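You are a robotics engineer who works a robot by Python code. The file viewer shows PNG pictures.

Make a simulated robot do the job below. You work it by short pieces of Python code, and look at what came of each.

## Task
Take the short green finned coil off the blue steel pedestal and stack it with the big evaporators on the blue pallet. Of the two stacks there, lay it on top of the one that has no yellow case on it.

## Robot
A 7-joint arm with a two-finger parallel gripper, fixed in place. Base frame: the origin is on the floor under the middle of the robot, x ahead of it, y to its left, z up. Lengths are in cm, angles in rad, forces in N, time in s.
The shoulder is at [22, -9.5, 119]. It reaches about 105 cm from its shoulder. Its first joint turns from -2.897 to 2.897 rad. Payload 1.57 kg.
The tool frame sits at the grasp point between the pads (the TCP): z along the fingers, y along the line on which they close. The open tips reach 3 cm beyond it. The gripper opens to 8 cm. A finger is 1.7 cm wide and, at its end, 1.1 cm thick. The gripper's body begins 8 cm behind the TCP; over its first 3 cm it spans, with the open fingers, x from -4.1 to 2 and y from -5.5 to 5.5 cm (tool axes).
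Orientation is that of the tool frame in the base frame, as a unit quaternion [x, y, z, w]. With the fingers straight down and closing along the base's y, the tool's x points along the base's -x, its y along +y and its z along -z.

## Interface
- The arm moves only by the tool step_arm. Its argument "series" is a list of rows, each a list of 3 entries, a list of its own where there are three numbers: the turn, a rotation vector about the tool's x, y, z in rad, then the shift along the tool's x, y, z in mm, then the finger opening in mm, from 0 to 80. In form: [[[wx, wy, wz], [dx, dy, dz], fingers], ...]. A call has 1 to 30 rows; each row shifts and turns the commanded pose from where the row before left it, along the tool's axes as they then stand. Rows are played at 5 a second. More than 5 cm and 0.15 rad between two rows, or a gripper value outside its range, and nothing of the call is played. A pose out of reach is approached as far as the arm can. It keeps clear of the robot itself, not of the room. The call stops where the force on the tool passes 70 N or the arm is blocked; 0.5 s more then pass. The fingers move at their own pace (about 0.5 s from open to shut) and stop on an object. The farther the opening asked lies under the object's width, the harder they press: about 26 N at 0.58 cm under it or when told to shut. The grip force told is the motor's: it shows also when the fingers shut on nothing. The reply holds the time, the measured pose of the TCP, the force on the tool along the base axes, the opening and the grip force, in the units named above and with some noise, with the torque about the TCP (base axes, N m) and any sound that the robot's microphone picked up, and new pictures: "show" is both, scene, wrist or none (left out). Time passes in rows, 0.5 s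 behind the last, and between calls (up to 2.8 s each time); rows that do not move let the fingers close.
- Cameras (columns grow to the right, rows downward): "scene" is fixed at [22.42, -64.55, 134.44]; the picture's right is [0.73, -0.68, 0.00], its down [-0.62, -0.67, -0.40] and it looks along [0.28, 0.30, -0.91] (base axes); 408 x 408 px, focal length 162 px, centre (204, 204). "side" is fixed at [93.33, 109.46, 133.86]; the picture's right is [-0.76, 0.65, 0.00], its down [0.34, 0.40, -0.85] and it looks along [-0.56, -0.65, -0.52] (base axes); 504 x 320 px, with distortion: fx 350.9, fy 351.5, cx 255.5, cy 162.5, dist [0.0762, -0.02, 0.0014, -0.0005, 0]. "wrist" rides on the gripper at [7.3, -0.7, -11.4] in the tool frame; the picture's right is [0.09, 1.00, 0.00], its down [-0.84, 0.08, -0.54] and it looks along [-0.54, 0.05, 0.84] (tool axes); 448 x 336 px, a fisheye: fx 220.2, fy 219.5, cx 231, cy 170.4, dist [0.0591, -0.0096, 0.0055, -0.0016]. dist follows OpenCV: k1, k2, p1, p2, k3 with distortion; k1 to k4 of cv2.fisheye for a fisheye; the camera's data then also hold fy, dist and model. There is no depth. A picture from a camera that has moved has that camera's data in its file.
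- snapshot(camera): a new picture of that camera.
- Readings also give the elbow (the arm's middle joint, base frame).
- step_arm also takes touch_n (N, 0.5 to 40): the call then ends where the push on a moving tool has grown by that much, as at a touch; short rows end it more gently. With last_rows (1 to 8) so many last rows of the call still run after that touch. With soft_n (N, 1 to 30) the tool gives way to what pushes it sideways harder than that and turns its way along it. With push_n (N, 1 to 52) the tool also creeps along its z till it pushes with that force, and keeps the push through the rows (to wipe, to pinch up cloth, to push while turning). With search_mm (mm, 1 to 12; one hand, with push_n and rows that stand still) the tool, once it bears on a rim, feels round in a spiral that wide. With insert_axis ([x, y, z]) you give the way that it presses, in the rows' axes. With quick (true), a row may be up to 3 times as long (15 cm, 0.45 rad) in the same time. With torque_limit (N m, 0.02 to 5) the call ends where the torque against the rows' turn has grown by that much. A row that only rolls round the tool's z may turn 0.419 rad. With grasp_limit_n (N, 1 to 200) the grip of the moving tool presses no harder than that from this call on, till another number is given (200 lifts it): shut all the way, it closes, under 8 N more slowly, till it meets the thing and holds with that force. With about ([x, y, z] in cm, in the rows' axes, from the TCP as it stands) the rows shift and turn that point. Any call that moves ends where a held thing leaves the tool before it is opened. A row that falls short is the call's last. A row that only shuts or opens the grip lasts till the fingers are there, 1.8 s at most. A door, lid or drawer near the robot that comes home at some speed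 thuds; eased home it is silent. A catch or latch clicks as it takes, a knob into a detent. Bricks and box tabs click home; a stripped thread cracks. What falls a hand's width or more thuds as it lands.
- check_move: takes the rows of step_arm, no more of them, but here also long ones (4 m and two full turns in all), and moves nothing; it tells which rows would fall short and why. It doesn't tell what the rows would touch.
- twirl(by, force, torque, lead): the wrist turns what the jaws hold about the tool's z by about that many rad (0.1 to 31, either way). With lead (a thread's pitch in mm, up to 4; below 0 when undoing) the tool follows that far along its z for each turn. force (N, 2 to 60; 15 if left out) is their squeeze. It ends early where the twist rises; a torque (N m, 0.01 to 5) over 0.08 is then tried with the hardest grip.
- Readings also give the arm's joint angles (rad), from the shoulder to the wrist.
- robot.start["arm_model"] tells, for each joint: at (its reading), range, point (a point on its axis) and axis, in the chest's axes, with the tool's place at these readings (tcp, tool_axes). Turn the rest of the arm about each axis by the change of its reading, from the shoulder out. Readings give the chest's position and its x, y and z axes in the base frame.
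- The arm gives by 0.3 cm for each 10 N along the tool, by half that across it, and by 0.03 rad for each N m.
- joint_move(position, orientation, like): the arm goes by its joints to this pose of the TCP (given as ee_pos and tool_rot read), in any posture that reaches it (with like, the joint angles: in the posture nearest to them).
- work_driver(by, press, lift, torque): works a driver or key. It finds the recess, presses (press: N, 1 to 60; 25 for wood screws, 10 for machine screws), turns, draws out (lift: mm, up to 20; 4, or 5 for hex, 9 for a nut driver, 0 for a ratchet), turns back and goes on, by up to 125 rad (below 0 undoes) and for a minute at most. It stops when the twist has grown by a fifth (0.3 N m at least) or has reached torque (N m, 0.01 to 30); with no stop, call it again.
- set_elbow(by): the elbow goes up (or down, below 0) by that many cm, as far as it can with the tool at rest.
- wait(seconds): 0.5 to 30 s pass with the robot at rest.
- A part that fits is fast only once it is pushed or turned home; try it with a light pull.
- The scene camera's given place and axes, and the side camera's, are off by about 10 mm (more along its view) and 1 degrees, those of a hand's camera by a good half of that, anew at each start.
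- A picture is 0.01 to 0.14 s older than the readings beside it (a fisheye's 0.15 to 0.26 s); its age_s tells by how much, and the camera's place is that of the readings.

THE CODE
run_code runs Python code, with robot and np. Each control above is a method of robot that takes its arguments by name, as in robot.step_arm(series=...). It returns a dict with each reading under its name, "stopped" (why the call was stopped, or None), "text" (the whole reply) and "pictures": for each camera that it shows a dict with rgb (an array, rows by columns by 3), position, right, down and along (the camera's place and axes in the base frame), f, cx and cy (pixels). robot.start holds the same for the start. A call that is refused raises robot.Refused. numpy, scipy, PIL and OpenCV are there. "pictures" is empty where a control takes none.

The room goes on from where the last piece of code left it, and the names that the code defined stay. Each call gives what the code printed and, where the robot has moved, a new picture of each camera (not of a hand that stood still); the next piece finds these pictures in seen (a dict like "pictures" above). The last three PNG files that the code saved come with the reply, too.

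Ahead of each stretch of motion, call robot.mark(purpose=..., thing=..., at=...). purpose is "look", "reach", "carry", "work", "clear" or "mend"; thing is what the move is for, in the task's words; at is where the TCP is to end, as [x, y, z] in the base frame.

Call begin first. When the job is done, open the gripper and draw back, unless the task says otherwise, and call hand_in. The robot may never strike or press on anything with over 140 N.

Request:
begin()

```text
The code runs in /workdir/runs/start0.
clock: 0.0
ee_pos: [42.86, -45.92, 101.75]
tool_rot: [0.0, 1.0, 0.0, 0.0]
force: [1.3, -0.6, -0.7]
moment: [0.04, 0.04, -0.02]
grip_width: 7.99
grasp_force: 0.0
joint angles: [1.037, 0.415, -0.016, 2.269, -0.119, 0.527, -1.199]
elbow: [32.83, -27.78, 157.37]
chest position: [22.12, -0.25, 118.95]
chest axes: [[1.0, 0.0, -0.0008], [0.0, 1.0, 0.0013], [0.0008, -0.0013, 1.0]]
at 0 s; pictures: scene, wrist, side
```

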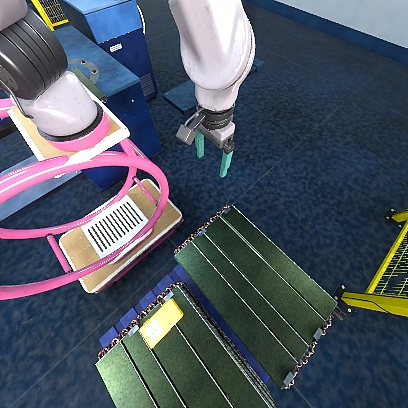

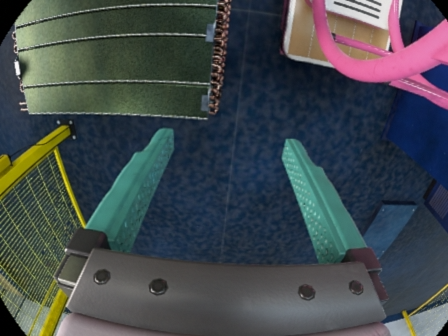

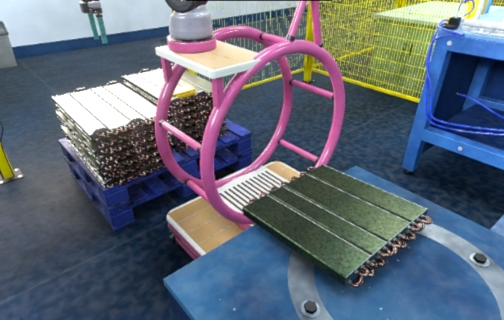

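```python
from PIL import Image
import cv2, json
s=robot.start
for k,v in s.items():
    if k!='pictures': print(k, v)
for k,p in s['pictures'].items():
    print(k,{a:b for a,b in p.items() if a!='rgb'})
    im=Image.fromarray(p['rgb']); im=im.resize((im.width*3,im.height*3),Image.LANCZOS); im.save(f'{k}0.png')
```

```text
stopped None
text clock: 0.0
ee_pos: [42.86, -45.92, 101.75]
tool_rot: [0.0, 1.0, 0.0, 0.0]
force: [1.3, -0.6, -0.7]
moment: [0.04, 0.04, -0.02]
grip_width: 7.99
grasp_force: 0.0
joint angles: [1.037, 0.415, -0.016, 2.269, -0.119, 0.527, -1.199]
elbow: [32.83, -27.78, 157.37]
chest position: [22.12, -0.25, 118.95]
chest axes: [[1.0, 0.0, -0.0008], [0.0, 1.0, 0.0013], [0.0008, -0.0013, 1.0]]
clock 0.0
ee_pos [42.86, -45.92, 101.75]
tool_rot [0.0, 1.0, 0.0, 0.0]
force [1.3, -0.6, -0.7]
moment [0.04, 0.04, -0.02]
grip_width 7.99
grasp_force 0.0
joint angles [1.037, 0.415, -0.016, 2.269, -0.119, 0.527, -1.199]
elbow [32.83, -27.78, 157.37]
chest position [22.12, -0.25, 118.95]
chest axes [[1.0, 0.0, -0.0008], [0.0, 1.0, 0.0013], [0.0008, -0.0013, 1.0]]
arm_model {'at': [1.03673, 0.41591, -0.01658, 2.26945, -0.11956, 0.52779, -1.19956], 'range': [[-2.86234, 2.86234], [-1.46608, 2.05949], [-2.56563, 2.56563], [0.03491, 2.56563], [-2.86234, 2.86234], [-2.86234, 2.86234], [-3.00197, 3.00197]], 'point': [[-0.08, -9.36, -14.92], [-0.09, -9.34, 0.08], [2.58, -13.86, 12.01], [10.65, -27.63, 38.23], [15.1, -35.56, 28.96], [20.71, -45.69, 5.45], [20.71, -45.71, -1.55]], 'axis': [[0.0008, -0.0013, -1.0], [0.8608, 0.509, 0.0], [0.2049, -0.3466, 0.9154], [0.8684, 0.4959, -0.0067], [0.214, -0.3868, -0.897], [0.8074, 0.3132, -0.5], [0.0009, -0.0019, -1.0]], 'slides': [False, False, False, False, False, False, False], 'tcp': [20.73, -45.73, -17.05], 'tool_axes': [[-1.0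, 0.0, -0.0009], [0.0, 1.0, -0.0019], [0.0009, -0.0019, -1.0]]}
scene {'position': array([ 22.42, -64.55, 134.44]), 'right': array([ 0.7307, -0.6827,  0.    ]), 'down': array([-0.6244, -0.6683, -0.4044]), 'along': array([ 0.2761,  0.2955, -0.9146]), 'f': 162.1, 'cx': 204.0, 'cy': 204.0, 'age_s': 0.095}
wrist {'position': array([ 35.61, -46.8 , 113.19]), 'right': array([-9.060e-02,  9.958e-01,  2.000e-04]), 'down': array([0.8371, 0.0761, 0.5419]), 'along': array([ 0.5396,  0.0493, -0.8405]), 'f': 220.2, 'cx': 231.0, 'cy': 170.4, 'fy': 219.5, 'dist': array([ 0.0591, -0.0096,  0.0055, -0.0016]), 'model': 'fisheye', 'age_s': 0.242}
side {'position': array([ 93.33, 109.46, 133.86]), 'right': array([-0.7581,  0.6521,  0.    ]), 'down': array([ 0.3411,  0.3965, -0.8523]), 'along': array([-0.5558, -0.6461, -0.523 ]), 'f': 350.9, 'cx': 255.5, 'cy': 162.5, 'fy': 351.5, 'dist': array([ 0.0762, -0.02  ,  0.0014, -0.0005,  0.    ]), 'model': 'radial', 'age_s': 0.033}
at 0 s; pictures: scene0.png, wrist0.png, side0.png
```

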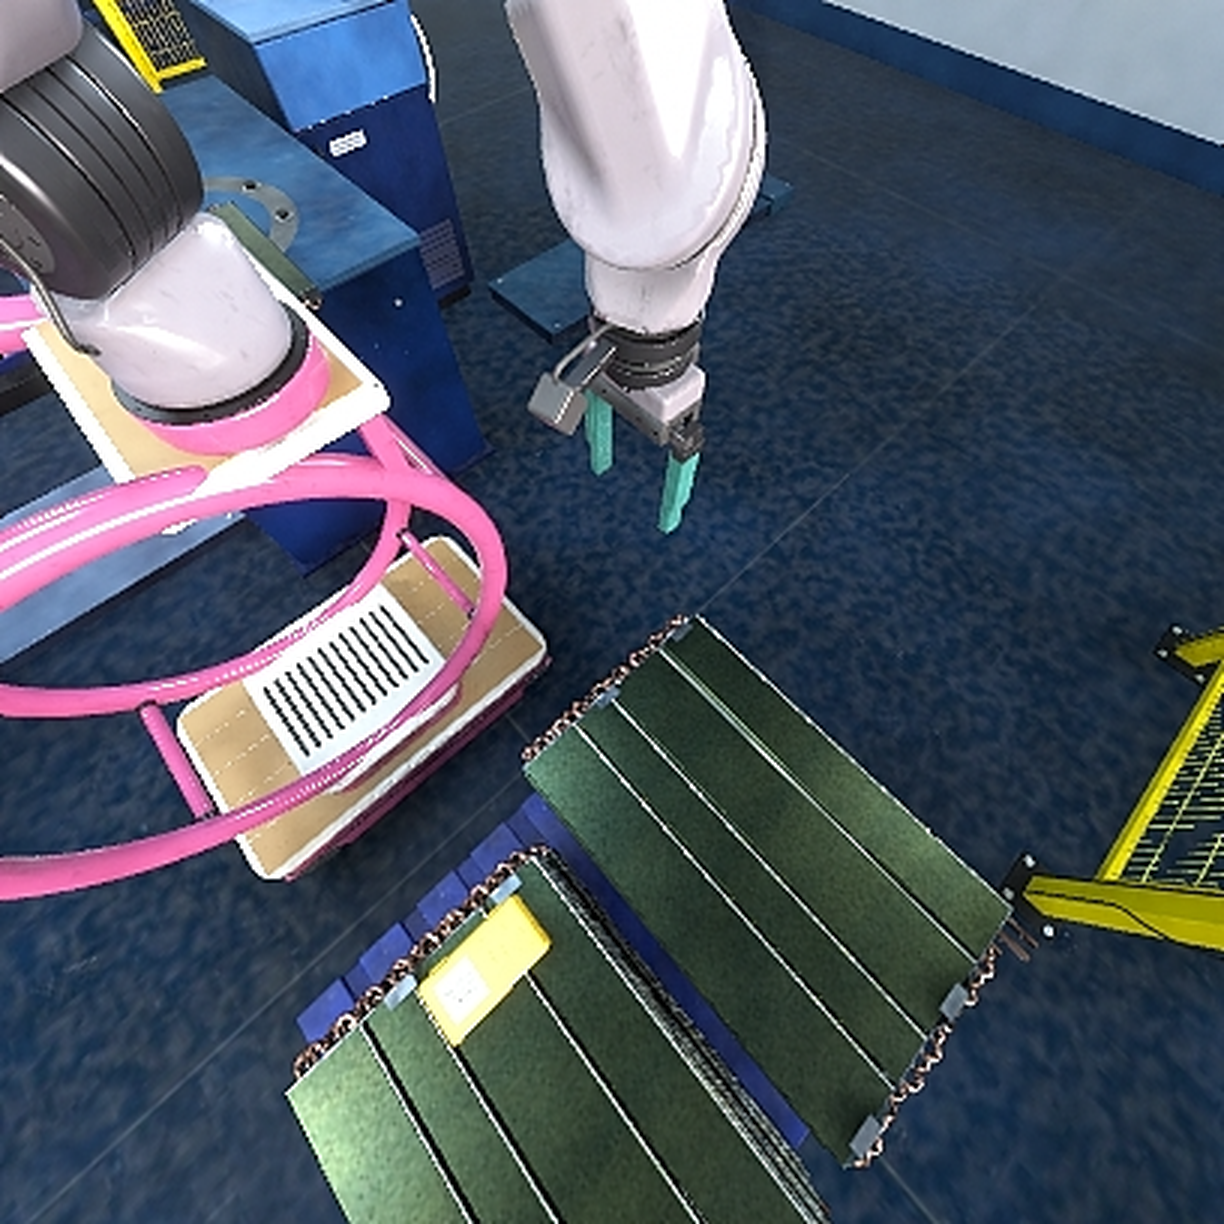

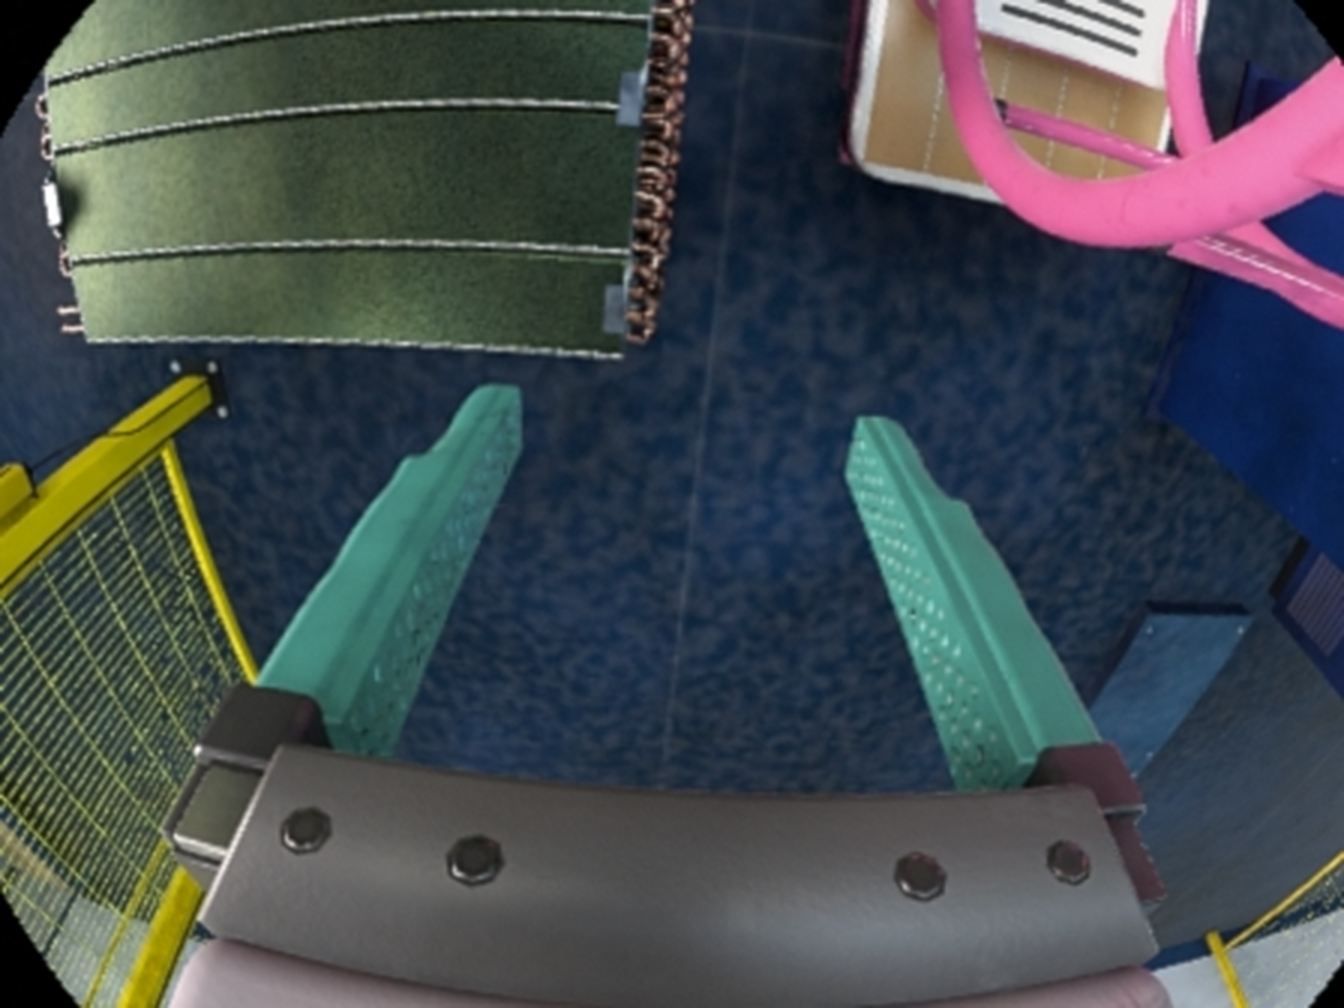

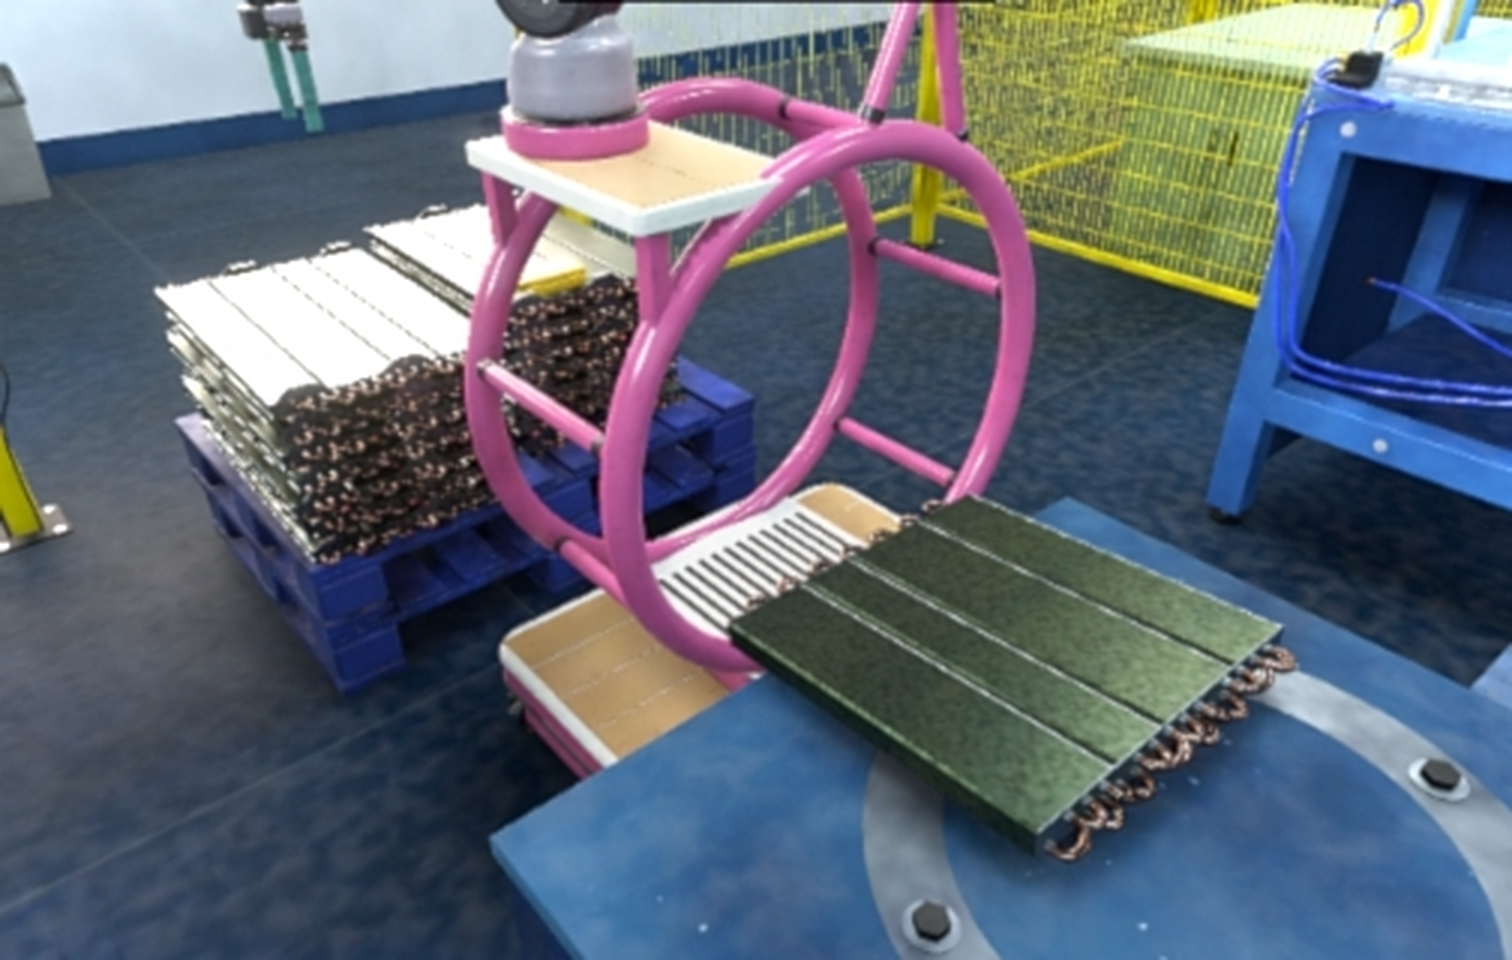

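```python
from scipy.spatial.transform import Rotation as R
from scipy.optimize import least_squares
def Kmat(p): return np.array([[p['f'],0,p['cx']],[0,p.get('fy',p['f']),p['cy']],[0,0,1.]])
def Rc(p): return np.stack([p['right'],p['down'],p['along']],1)
def ray(p,u,v):
    pt=np.array([[[u,v]]],float)
    m=p.get('model')
    if m=='fisheye': n=cv2.fisheye.undistortPoints(pt,Kmat(p),np.array(p['dist'],float))[0,0]
    elif m=='radial': n=cv2.undistortPoints(pt,Kmat(p),np.array(p['dist'],float))[0,0]
    else: n=np.array([(u-p['cx'])/p['f'],(v-p['cy'])/p['f']])
    d=Rc(p)@np.array([n[0],n[1],1.]); return np.array(p['position'],float), d/np.linalg.norm(d)
def proj(p,X):
    X=np.atleast_2d(np.array(X,float)); c=(X-p['position'])@Rc(p)
    m=p.get('model')
    if m=='fisheye':
        r=np.hypot(c[:,0],c[:,1]); th=np.arctan2(r,c[:,2]); k=p['dist']
        td=th*(1+k[0]*th**2+k[1]*th**4+k[2]*th**6+k[3]*th**8)
        return np.stack([p['f']*td*c[:,0]/r+p['cx'],p['fy']*td*c[:,1]/r+p['cy']],1)
    if m=='radial':
        return cv2.projectPoints(c,np.zeros(3),np.zeros(3),Kmat(p),np.array(p['dist'],float))[0][:,0]
    return np.stack([p['f']*c[:,0]/c[:,2]+p['cx'],p['f']*c[:,1]/c[:,2]+p['cy']],1)
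def atz(p,u,v,z):
    o,d=ray(p,u,v); return o+d*(z-o[2])/d[2]
def tri(*obs):
    A=np.zeros((3,3));b=np.zeros(3);rs=[]
    for p,u,v in obs:
        o,d=ray(p,u,v);M=np.eye(3)-np.outer(d,d);A+=M;b+=M@o;rs.append((o,M))
    X=np.linalg.solve(A,b); return X,[round(float(np.linalg.norm(M@(X-o))),2) for o,M in rs]
def crop(p,x0,y0,x1,y1,sc,name,grid=10,pts=None):
    im=Image.fromarray(p['rgb'][y0:y1,x0:x1]).resize(((x1-x0)*sc,(y1-y0)*sc),Image.BICUBIC)
    a=np.array(im).copy()
    for x in range((x0//grid+1)*grid,x1,grid):
        X=int((x-x0+.5)*sc); cv2.line(a,(X,0),(X,8),(255,255,0),1); cv2.putText(a,str(x),(X-12,22),0,0.4,(255,255,0),1)
        for y in range((y0//grid+1)*grid,y1,grid):
            cv2.circle(a,(X,int((y-y0+.5)*sc)),1,(255,255,0),-1)
    for y in range((y0//grid+1)*grid,y1,grid):
        Y=int((y-y0+.5)*sc); cv2.line(a,(0,Y),(8,Y),(255,255,0),1); cv2.putText(a,str(y),(10,Y+4),0,0.4,(255,255,0),1)
    if pts is not None:
        for u,v in pts:
            cv2.circle(a,(int((u-x0+.5)*sc),int((v-y0+.5)*sc)),3,(255,0,0),-1)
    Image.fromarray(a).save(name)
P0=s['pictures']
np.set_printoptions(precision=2,suppress=True)
crop(P0['side'],225,150,445,300,6,'a.png')
crop(P0['scene'],40,10,180,150,8,'b.png')
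crop(P0['side'],40,55,260,240,6,'c.png')
```

```text
at 0 s; pictures: a.png, b.png, c.png
```

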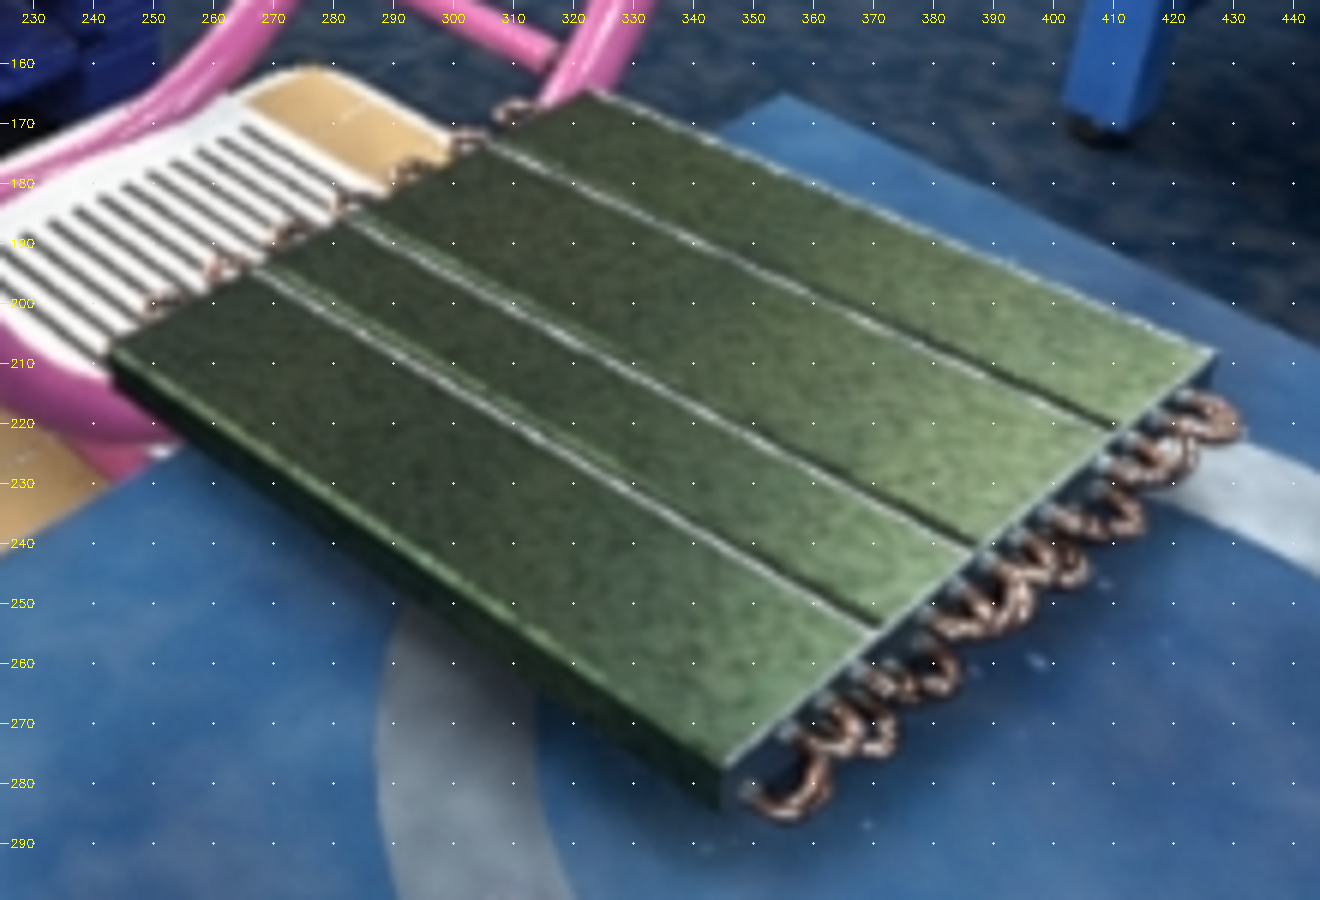

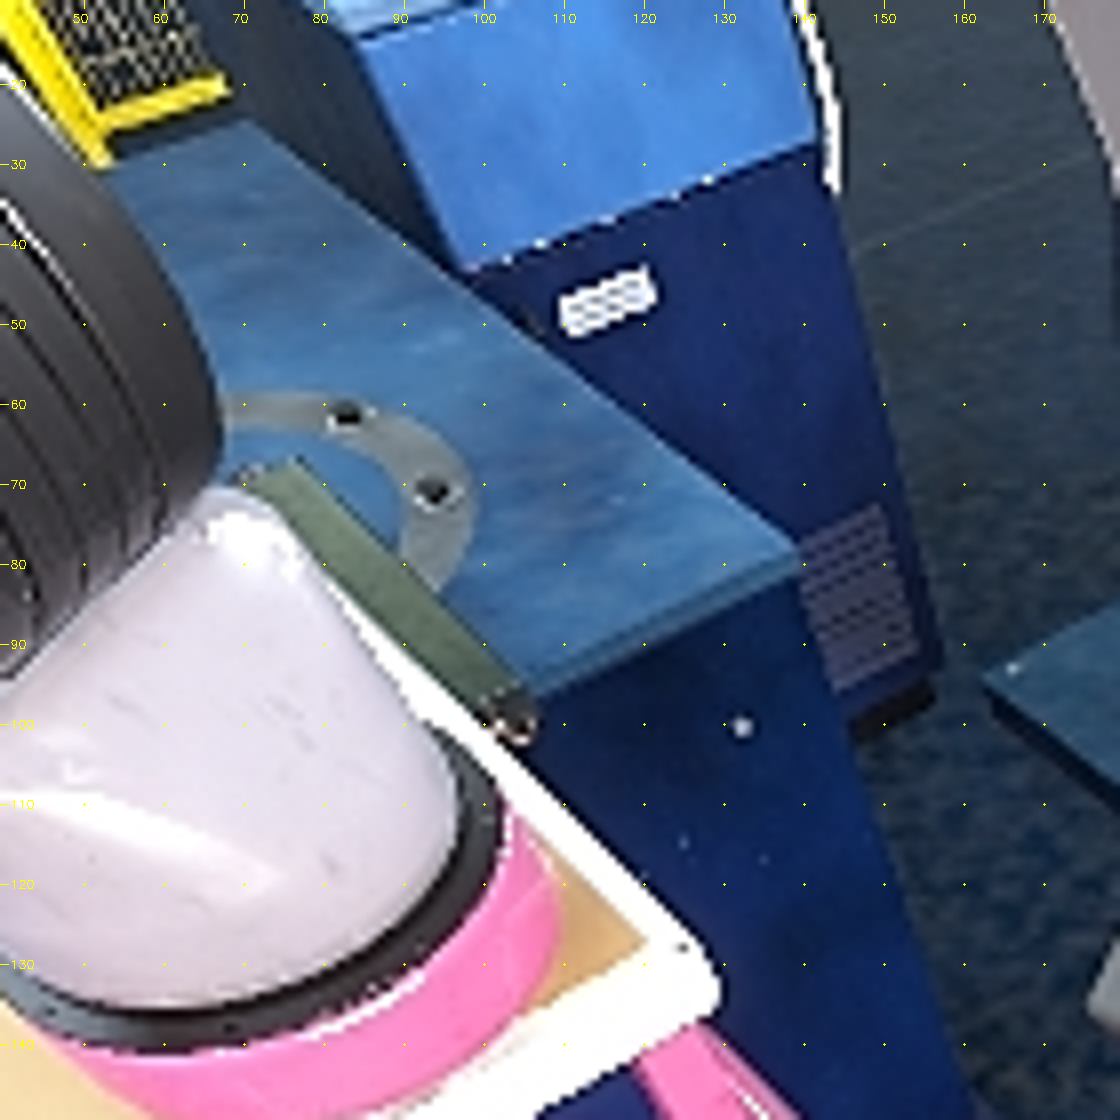

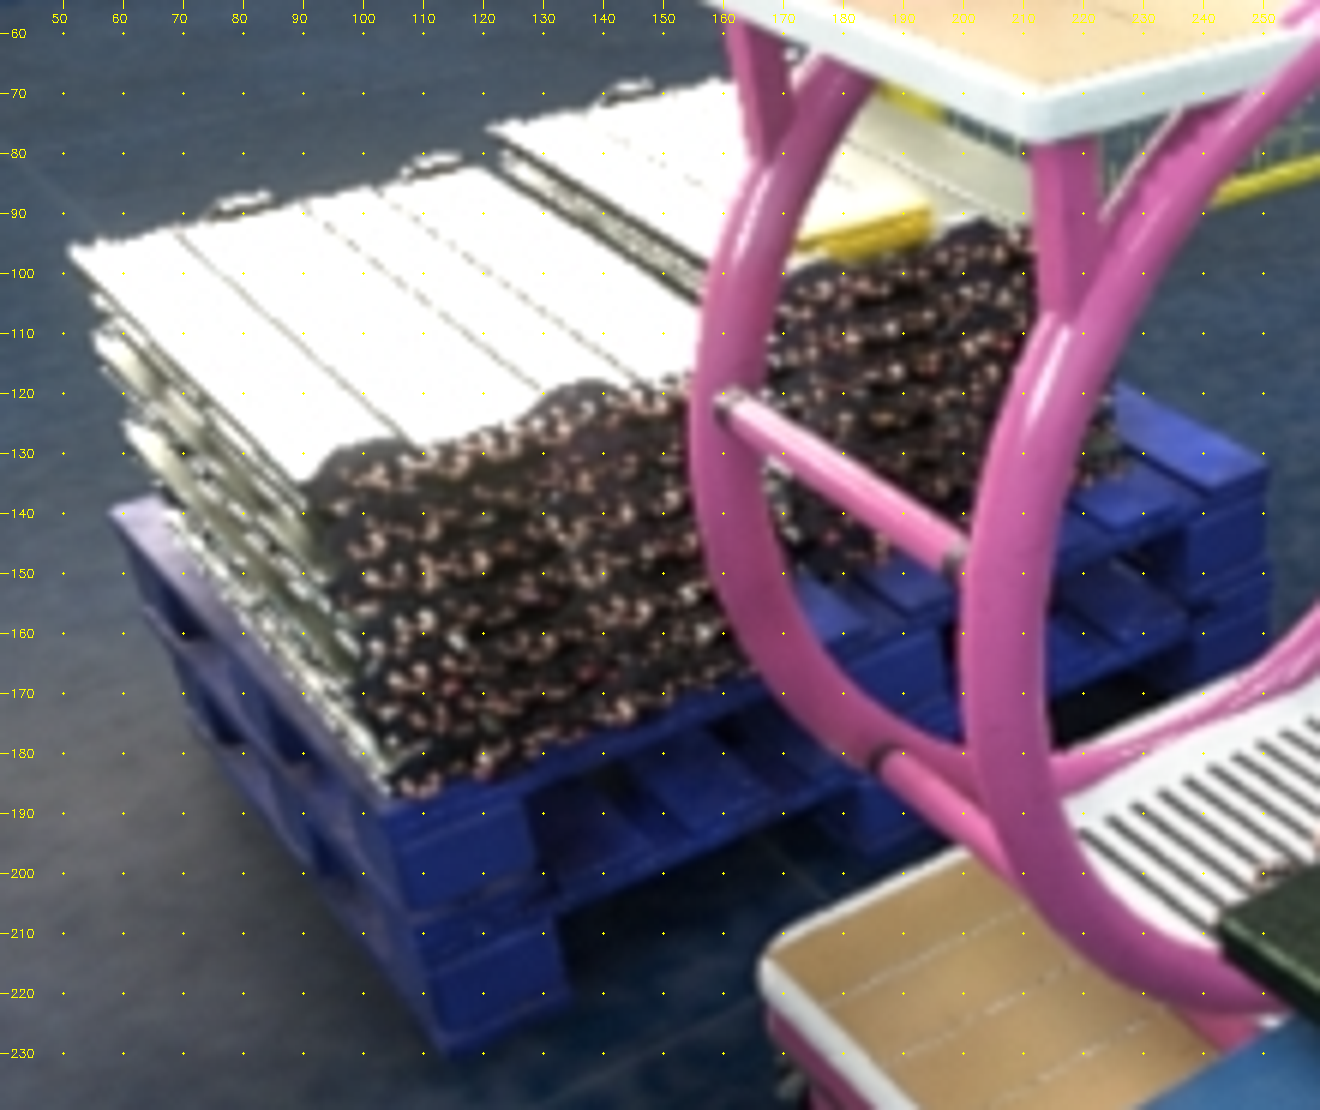

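```python
S,C,W=P0['side'],P0['scene'],P0['wrist']
print('ped corner',tri((S,163.5,278),(C,139.5,78.5)))
print('coil near +x corner',tri((S,243,207.5),(C,105,95.5)))
print('coil far +x corner',tri((S,345,277),(C,76.5,67)))
print('bolt',tri((S,310,306),(C,93.5,70.5)))
print('stack +x+y',tri((S,90,135.5),(C,232.5,205),(W,207,118.5)))
print('stack +x-y',tri((S,51,96.5),(C,337,302),(W,28.5,113)))
print('stack -x-y',tri((S,120.5,82.5),(C,282,388)))
print('fingertips',tri((S,96,39),(C,222.5,177)),tri((S,104.5,43.5),(C,200,157.5)))
print('plate corner', tri((S,212,70),(C,127,128)))
crop(C,160,190,360,400,6,'a.png')
crop(S,150,200,400,320,5,'b.png')
crop(C,80,250,230,400,7,'c.png')
```

```text
ped corner (array([73.27, 53.62, 68.94]), [0.21, 0.21])
coil near +x corner (array([46.18, 48.69, 71.8 ]), [0.45, 0.45])
coil far +x corner (array([46.22, 82.91, 74.27]), [0.44, 0.44])
bolt (array([54.44, 80.92, 70.15]), [0.43, 0.43])
stack +x+y (array([ 55.41, -50.87,  58.79]), [0.26, 0.45, 0.49])
stack +x-y (array([  54.67, -108.46,   60.27]), [1.18, 0.99, 1.16])
stack -x-y (array([  17.8 , -106.7 ,   61.04]), [0.32, 0.32])
fingertips (array([ 42.39, -51.03,  99.24]), [0.67, 0.67]) (array([ 42.37, -42.35,  99.1 ]), [0.58, 0.58])
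plate corner (array([28.86, -2.54, 92.05]), [8.78, 8.78])
at 0 s; pictures: a.png, b.png, c.png
```

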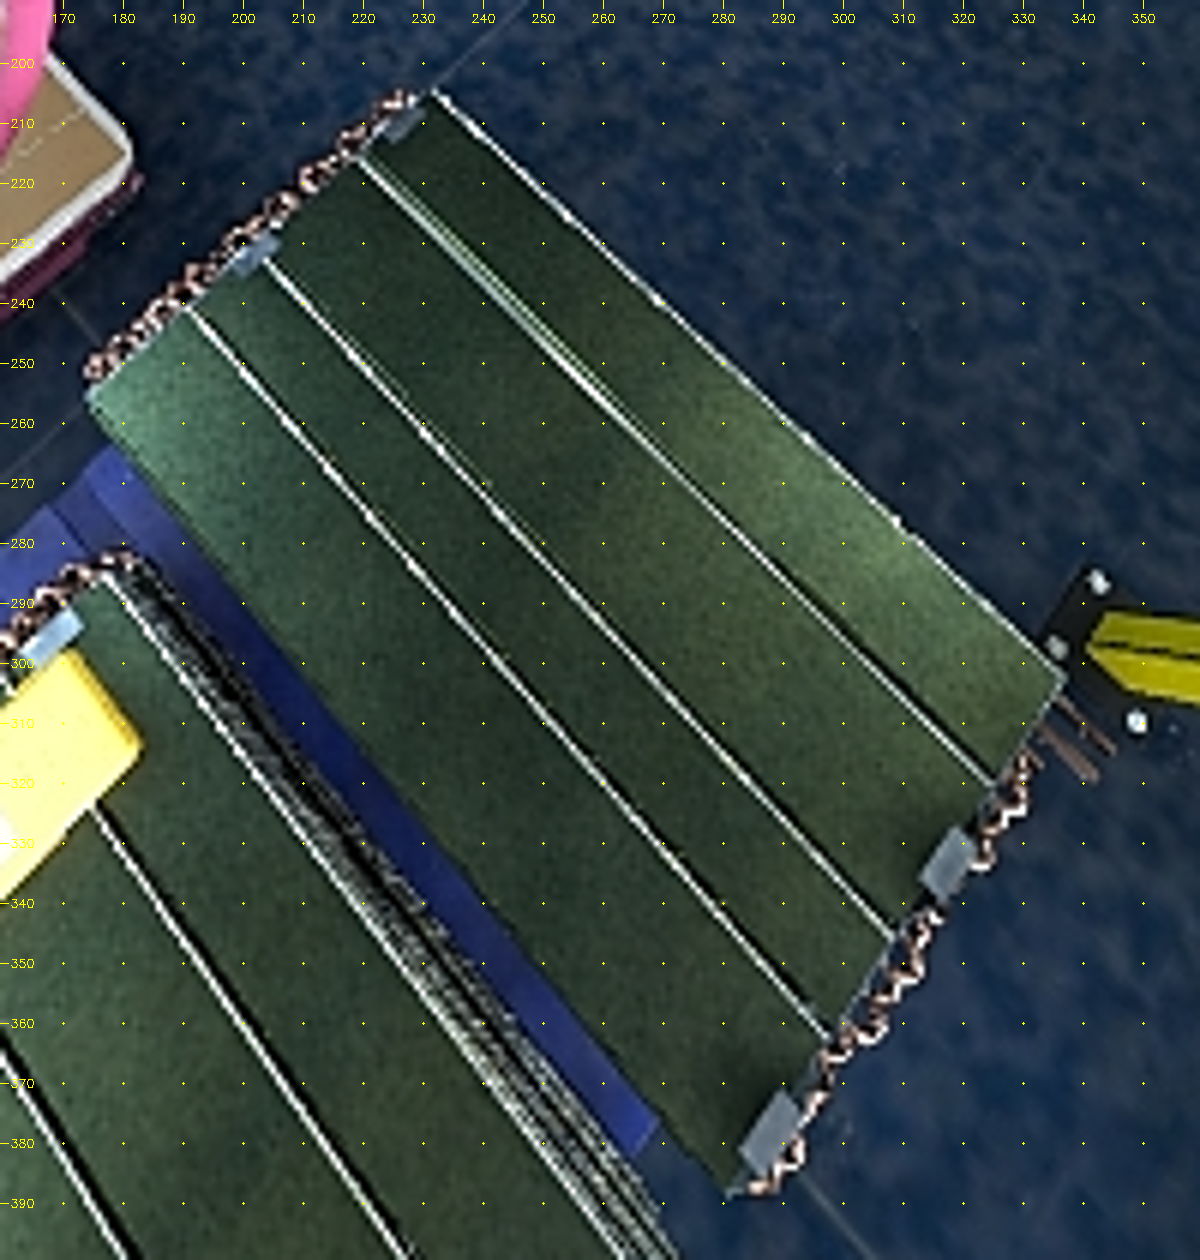

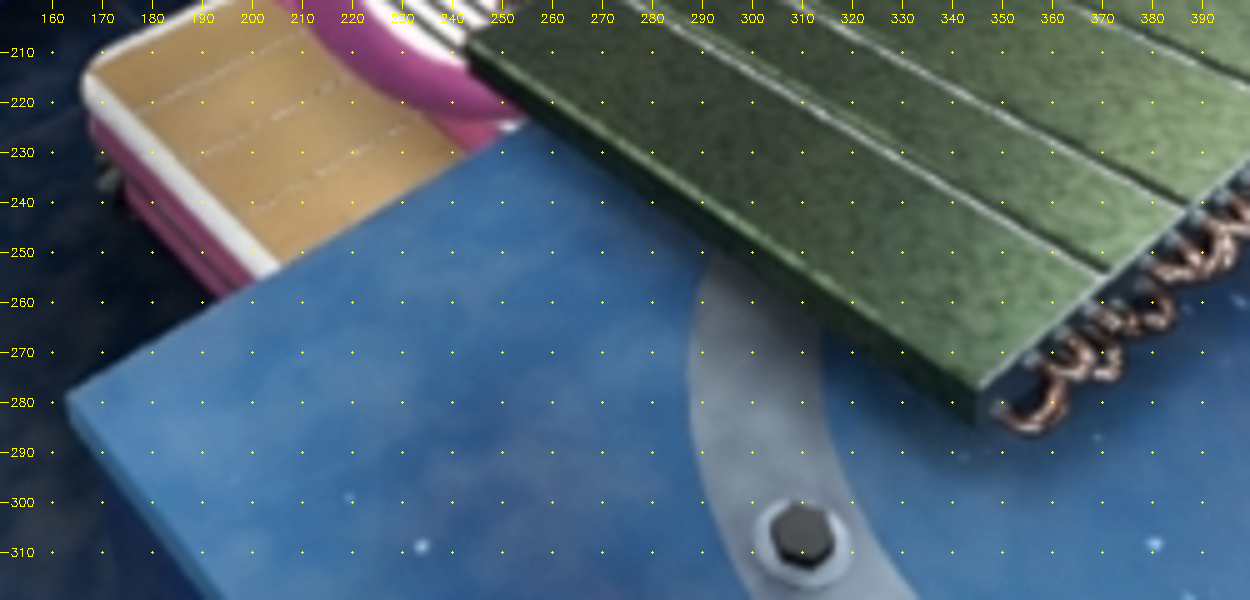

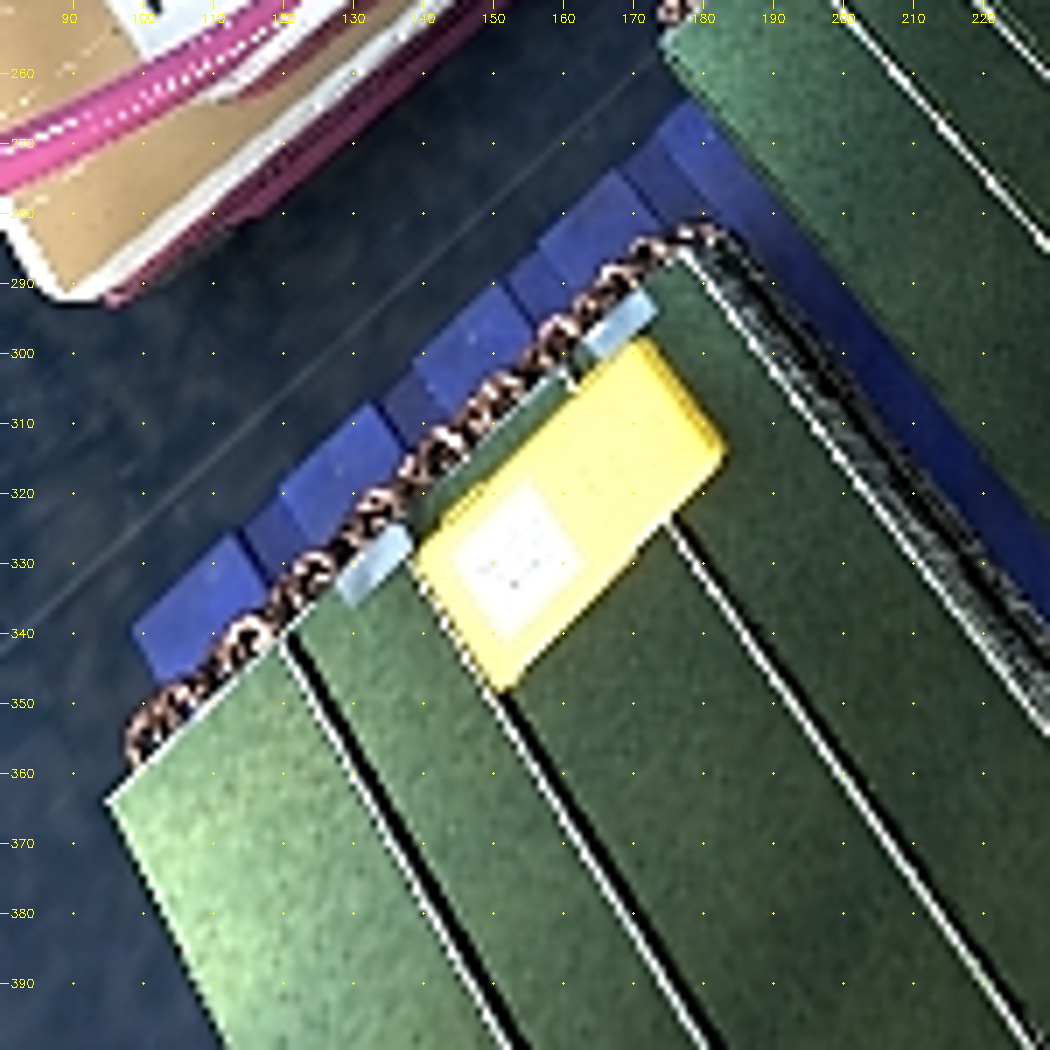

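```python
for z in (71,72,73,74):
    print(z,[atz(S,u,v,z)[:2] for u,v in [(243,207.5),(323,164.5),(427,208),(345,277)]])
for z in (69,70):
    print('ped',z,[atz(S,u,v,z)[:2] for u,v in [(163.5,278),(255,223.5),(344,171.5),(355.5,165)]],[atz(C,u,v,z)[:2] for u,v in [(139.5,78.5),(69.5,24)]])
for z in (58,60):
    print('stack',z,[atz(C,u,v,z)[:2] for u,v in [(232,204.5),(337,302),(282,388.5),(173.5,255.5)]])
    print('  tabs',[atz(C,u,v,z+1)[:2] for u,v in [(226,210),(201.5,232),(317,333.5),(288,378.5)]])
    print('  other',[atz(C,u,v,z)[:2] for u,v in [(176.5,285),(95,364),(262,400)]])
    print('  case',[atz(C,u,v,z+2)[:2] for u,v in [(171,298),(184,314),(150,349),(138.5,329)]])
print('plate', tri((S,156,48),(C,127,128)))
```

```text
71 [array([45.06, 47.92]), array([10.04, 47.68]), array([ 6.01, 81.33]), array([43.07, 81.51])]
72 [array([45.83, 48.9 ]), array([11.36, 48.66]), array([ 7.4 , 81.77]), array([43.87, 81.95])]
73 [array([46.59, 49.88]), array([12.69, 49.64]), array([ 8.78, 82.22]), array([44.67, 82.4 ])]
74 [array([47.36, 50.86]), array([14.01, 50.63]), array([10.17, 82.67]), array([45.47, 82.84])]
ped 69 [array([73.1 , 53.76]), array([45.38, 53.51]), array([ 5.51, 53.22]), array([-0.88, 53.23])] [array([73.42, 53.44]), array([ 73.47, 160.93])]
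ped 70 [array([73.41, 54.62]), array([46.11, 54.37]), array([ 6.86, 54.08]), array([ 0.57, 54.1 ])] [array([72.64, 51.64]), array([ 72.69, 157.48])]
stack 58 [array([ 55.84, -49.9 ]), array([  55.27, -108.65]), array([  17.81, -108.68]), array([ 18.04, -49.04])]
  tabs [array([ 51. , -50.1]), array([ 34.45, -49.94]), array([  39.89, -108.09]), array([  21.45, -108.01])]
  other [array([ 11.48, -59.25]), array([-25.96, -59.03]), array([  10.58, -105.77])]
  case [array([  7.21, -61.51]), array([  7.53, -69.17]), array([ -8.25, -68.92]), array([ -7.97, -61.15])]
stack 60 [array([ 54.96, -50.28]), array([  54.41, -107.49]), array([  17.93, -107.52]), array([ 18.16, -49.45])]
  tabs [array([ 50.24, -50.48]), array([ 34.13, -50.33]), array([  39.43, -106.94]), array([  21.47, -106.86])]
  other [array([ 11.76, -59.39]), array([-24.7 , -59.17]), array([  10.89, -104.69])]
  case [array([  7.62, -61.59]), array([  7.93, -69.04]), array([ -7.43, -68.8 ]), array([ -7.15, -61.24])]
plate (array([ 32.48, -20.06, 100.13]), [0.52, 0.52])
at 0 s; pictures: none, as the robot has not moved
```

```python
print('plate',[atz(S,u,v,100) for u,v in [(156,48),(212,70),(259,60)]],[atz(C,u,v,100) for u,v in [(127,128),(8,111),(40,160)]])
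print('front rung -y',tri((S,161,122),(C,157,203)),'front rung +y',tri((S,199,148),(C,135,178)))
print('base corner',tri((S,167,215),(C,181,216)))
AM=s['arm_model']; CH=np.array(s['chest position']); CA=np.array(s['chest axes']).T
q0=np.array(AM['at']); PT=np.array(AM['point']); AX=np.array(AM['axis']); AX/=np.linalg.norm(AX,axis=1)[:,None]; RG=np.array(AM['range'])
def fk(q,full=False):
    Rm=np.eye(3); t=np.zeros(3); pts=[]
    for i in range(7):
        pts.append(CH+CA@(Rm@PT[i]+t))
        Ri=R.from_rotvec(AX[i]*(q[i]-q0[i])).as_matrix(); ti=PT[i]-Ri@PT[i]
        t=Rm@ti+t; Rm=Rm@Ri
    p=CH+CA@(Rm@np.array(AM['tcp'])+t); Rt=CA@Rm@np.array(AM['tool_axes']).T
    return (p,Rt,np.array(pts)) if full else (p,Rt)
print(fk(q0,True))
def ik(p,Rt,qi,w=0.05):
    def f(q):
        a,b=fk(q); return np.r_[(a-p),30*R.from_matrix(Rt.T@b).as_rotvec(),w*(q-qi)]
    r=least_squares(f,np.clip(qi,RG[:,0]+1e-3,RG[:,1]-1e-3),bounds=(RG[:,0],RG[:,1])); return r.x,np.linalg.norm(r.fun[:6])
def Rtool(az,pitch,ysign):
    z=np.array([np.cos(az)*np.cos(pitch),np.sin(az)*np.cos(pitch),-np.sin(pitch)])
    up=np.array([np.cos(az)*np.sin(pitch),np.sin(az)*np.sin(pitch),np.cos(pitch)])
    y=ysign*up; return np.stack([np.cross(y,z),y,z],1)
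for ys in (1,-1):
    for name,p,az in [('pick',[27,50.5,70.5],np.pi/2),('placeY',[36.5,-45,62],-np.pi/2),('placeY2',[36.5,-55,62],-np.pi/2),('placeX',[59,-78,61],-np.pi)]:
        for q6 in (2,-2):
            qi=q0.copy(); qi[0]=-np.arctan2(p[1]+9.5,p[0]-22); qi[1]=1.5; qi[3]=1.4; qi[5]=q6; qi[4]=0; qi[6]=0
            q,e=ik(np.array(p,float),Rtool(az,0,ys),qi)
            print(ys,name,q,round(e,2),fk(q,True)[2][3])
```

```text
plate [array([ 31.58, -20.79, 100.  ]), array([ 31.04,  15.71, 100.  ]), array([ 11.99,  16.78, 100.  ])] [array([ 32.95, -20.22, 100.  ]), array([  9.85,  11.35, 100.  ]), array([  9.85, -14.59, 100.  ])]
front rung -y (array([ 29.14, -28.09,  66.22]), [1.77, 1.77]) front rung +y (array([27.46, -4.56, 61.36]), [0.65, 0.65])
base corner (array([ 37.77, -22.8 ,  19.45]), [0.01, 0.01])
(array([ 42.84, -45.96, 101.82]), array([[-1., -0.,  0.],
       [ 0.,  1., -0.],
       [-0., -0., -1.]]), array([[ 22.03,  -9.59, 104.02],
       [ 22.03,  -9.59, 119.02],
       [ 24.71, -14.13, 130.94],
       [ 32.8 , -27.93, 157.14],
       [ 37.24, -35.85, 147.85],
       [ 42.83, -45.95, 124.32],
       [ 42.83, -45.96, 117.32]]))
1 pick [-1.48  1.71 -0.04  1.65  2.25  2.26 -2.36] 0.0 [ 25.89  32.7  108.94]
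1 pick [-0.81  1.89  0.55  1.65 -0.25 -1.76  1.44] 0.0 [ 48.29  20.88 102.07]
1 placeY [ 0.86  2.03  0.06  1.7   2.7   2.8  -2.44] 0.0 [ 46.64 -37.54  96.24]
1 placeY [ 1.68  2.06  0.34  1.8   0.97 -2.86  2.36] 5.71 [ 19.51 -46.11  95.24]
1 placeY2 [ 1.14  1.96  0.08  1.6   2.5   2.62 -2.55] 0.0 [ 38.61 -44.52  98.77]
1 placeY2 [ 1.61  2.06  0.37  1.6   0.98 -2.77  2.35] 0.0 [ 22.17 -46.22  95.27]
1 placeX [ 0.79  2.01 -0.21  0.25 -1.57  2.07 -3.  ] 20.86 [ 47.86 -36.89  96.82]
1 placeX [ 0.89  2.06  0.75  0.2   2.09 -2.28  1.64] 20.81 [ 47.38 -36.69  96.04]
-1 pick [-0.97  1.81  0.41  1.66  1.88  1.94  0.42] 0.0 [ 43.99  25.53 105.26]
-1 pick [-1.47  1.71 -0.03  1.65  0.71 -2.25 -0.76] 0.0 [ 26.47  32.66 108.97]
-1 placeY [ 1.68  2.06  0.34  1.8   1.52  2.86 -0.24] 5.7 [ 19.43 -46.1   95.24]
-1 placeY [ 0.59  2.03 -0.06  1.7   1.91 -2.32 -0.18] 0.0 [ 52.8  -30.55  96.23]
-1 placeY2 [ 1.61  2.06  0.37  1.6   1.7   2.77 -0.07] 0.0 [ 22.11 -46.22  95.27]
-1 placeY2 [ 1.09  1.96  0.05  1.6   1.54 -2.57 -0.38] 0.0 [ 40.2  -43.8   98.89]
-1 placeX [ 0.77  2.04 -0.49  0.2  -1.3   2.09  0.05] 20.79 [ 47.39 -36.68  96.04]
-1 placeX [ 0.82  2.03  0.05  0.2   2.75 -2.16 -1.59] 20.8 [ 47.39 -36.69  96.04]
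at 0 s; pictures: none, as the robot has not moved
```

```python
def aty(p,u,v,y):
    o,d=ray(p,u,v); return o+d*(y-o[1])/d[1]
for y in (-20,-17): print(y,[aty(S,u,v,y) for u,v in [(161,122),(186,181),(167,80),(290,82),(280,142),(262,36)]],[aty(C,u,v,y) for u,v in [(157,203),(69,271),(165,190),(110,160),(0,215)]])
for y in (13,15,17): print(y,[aty(S,u,v,y) for u,v in [(206,150),(216,107),(338,97),(322,160),(295,46)]],[aty(C,u,v,y) for u,v in [(135,178),(50,236)]])
print(tri((S,186,181),(C,157,203),(W,333.5,37)))
crop(W,170,0,260,130,8,'a.png')
crop(S,60,0,130,60,14,'b.png')
crop(C,160,90,250,190,10,'c.png')
```

```text
-20 [array([ 34.73, -20.  ,  70.28]), array([ 26.66, -20.  ,  36.4 ]), array([ 29.33, -20.  ,  87.27]), array([-42.91, -20.  ,  70.64]), array([-37.15, -20.  ,  35.62]), array([-22.1 , -20.  ,  97.36])] [array([ 28.52, -20.  ,  52.77]), array([-22.33, -20.  ,  52.46]), array([ 35.7 , -20.  ,  58.71]), array([ 23.54, -20.  ,  93.36]), array([ -5.12, -20.  ,  96.61])]
-17 [array([ 36.08, -17.  ,  71.76]), array([ 28.2 , -17.  ,  38.66]), array([ 30.82, -17.  ,  88.35]), array([-39.75, -17.  ,  72.11]), array([-34.12, -17.  ,  37.9 ]), array([-19.42, -17.  ,  98.21])] [array([ 28.93, -17.  ,  47.27]), array([-25.35, -17.  ,  46.94]), array([ 36.59, -17.  ,  53.61]), array([ 23.61, -17.  ,  90.59]), array([ -6.98, -17.  ,  94.06])]
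13 [array([34.18, 13.  , 70.66]), array([28.62, 13.  , 85.9 ]), array([-42.1 ,  13.  ,  71.78]), array([-35.41,  13.  ,  39.  ]), array([ -9.86,  13.  , 100.61])] [array([29.72, 13.  , 39.39]), array([-29.27,  13.  ,  39.49])]
15 [array([35.4 , 15.  , 71.97]), array([29.96, 15.  , 86.89]), array([-39.29,  15.  ,  73.07]), array([-32.74,  15.  ,  40.97]), array([ -7.72,  15.  , 101.3 ])] [array([29.9 , 15.  , 36.94]), array([-30.6 ,  15.  ,  37.04])]
17 [array([36.63, 17.  , 73.28]), array([31.31, 17.  , 87.89]), array([-36.48,  17.  ,  74.36]), array([-30.07,  17.  ,  42.94]), array([ -5.58,  17.  , 101.99])] [array([30.09, 17.  , 34.49]), array([-31.94,  17.  ,  34.59])]
(array([ 29.16, -14.17,  40.89]), [0.49, 0.61, 0.78])
at 0 s; pictures: a.png, b.png, c.png
```

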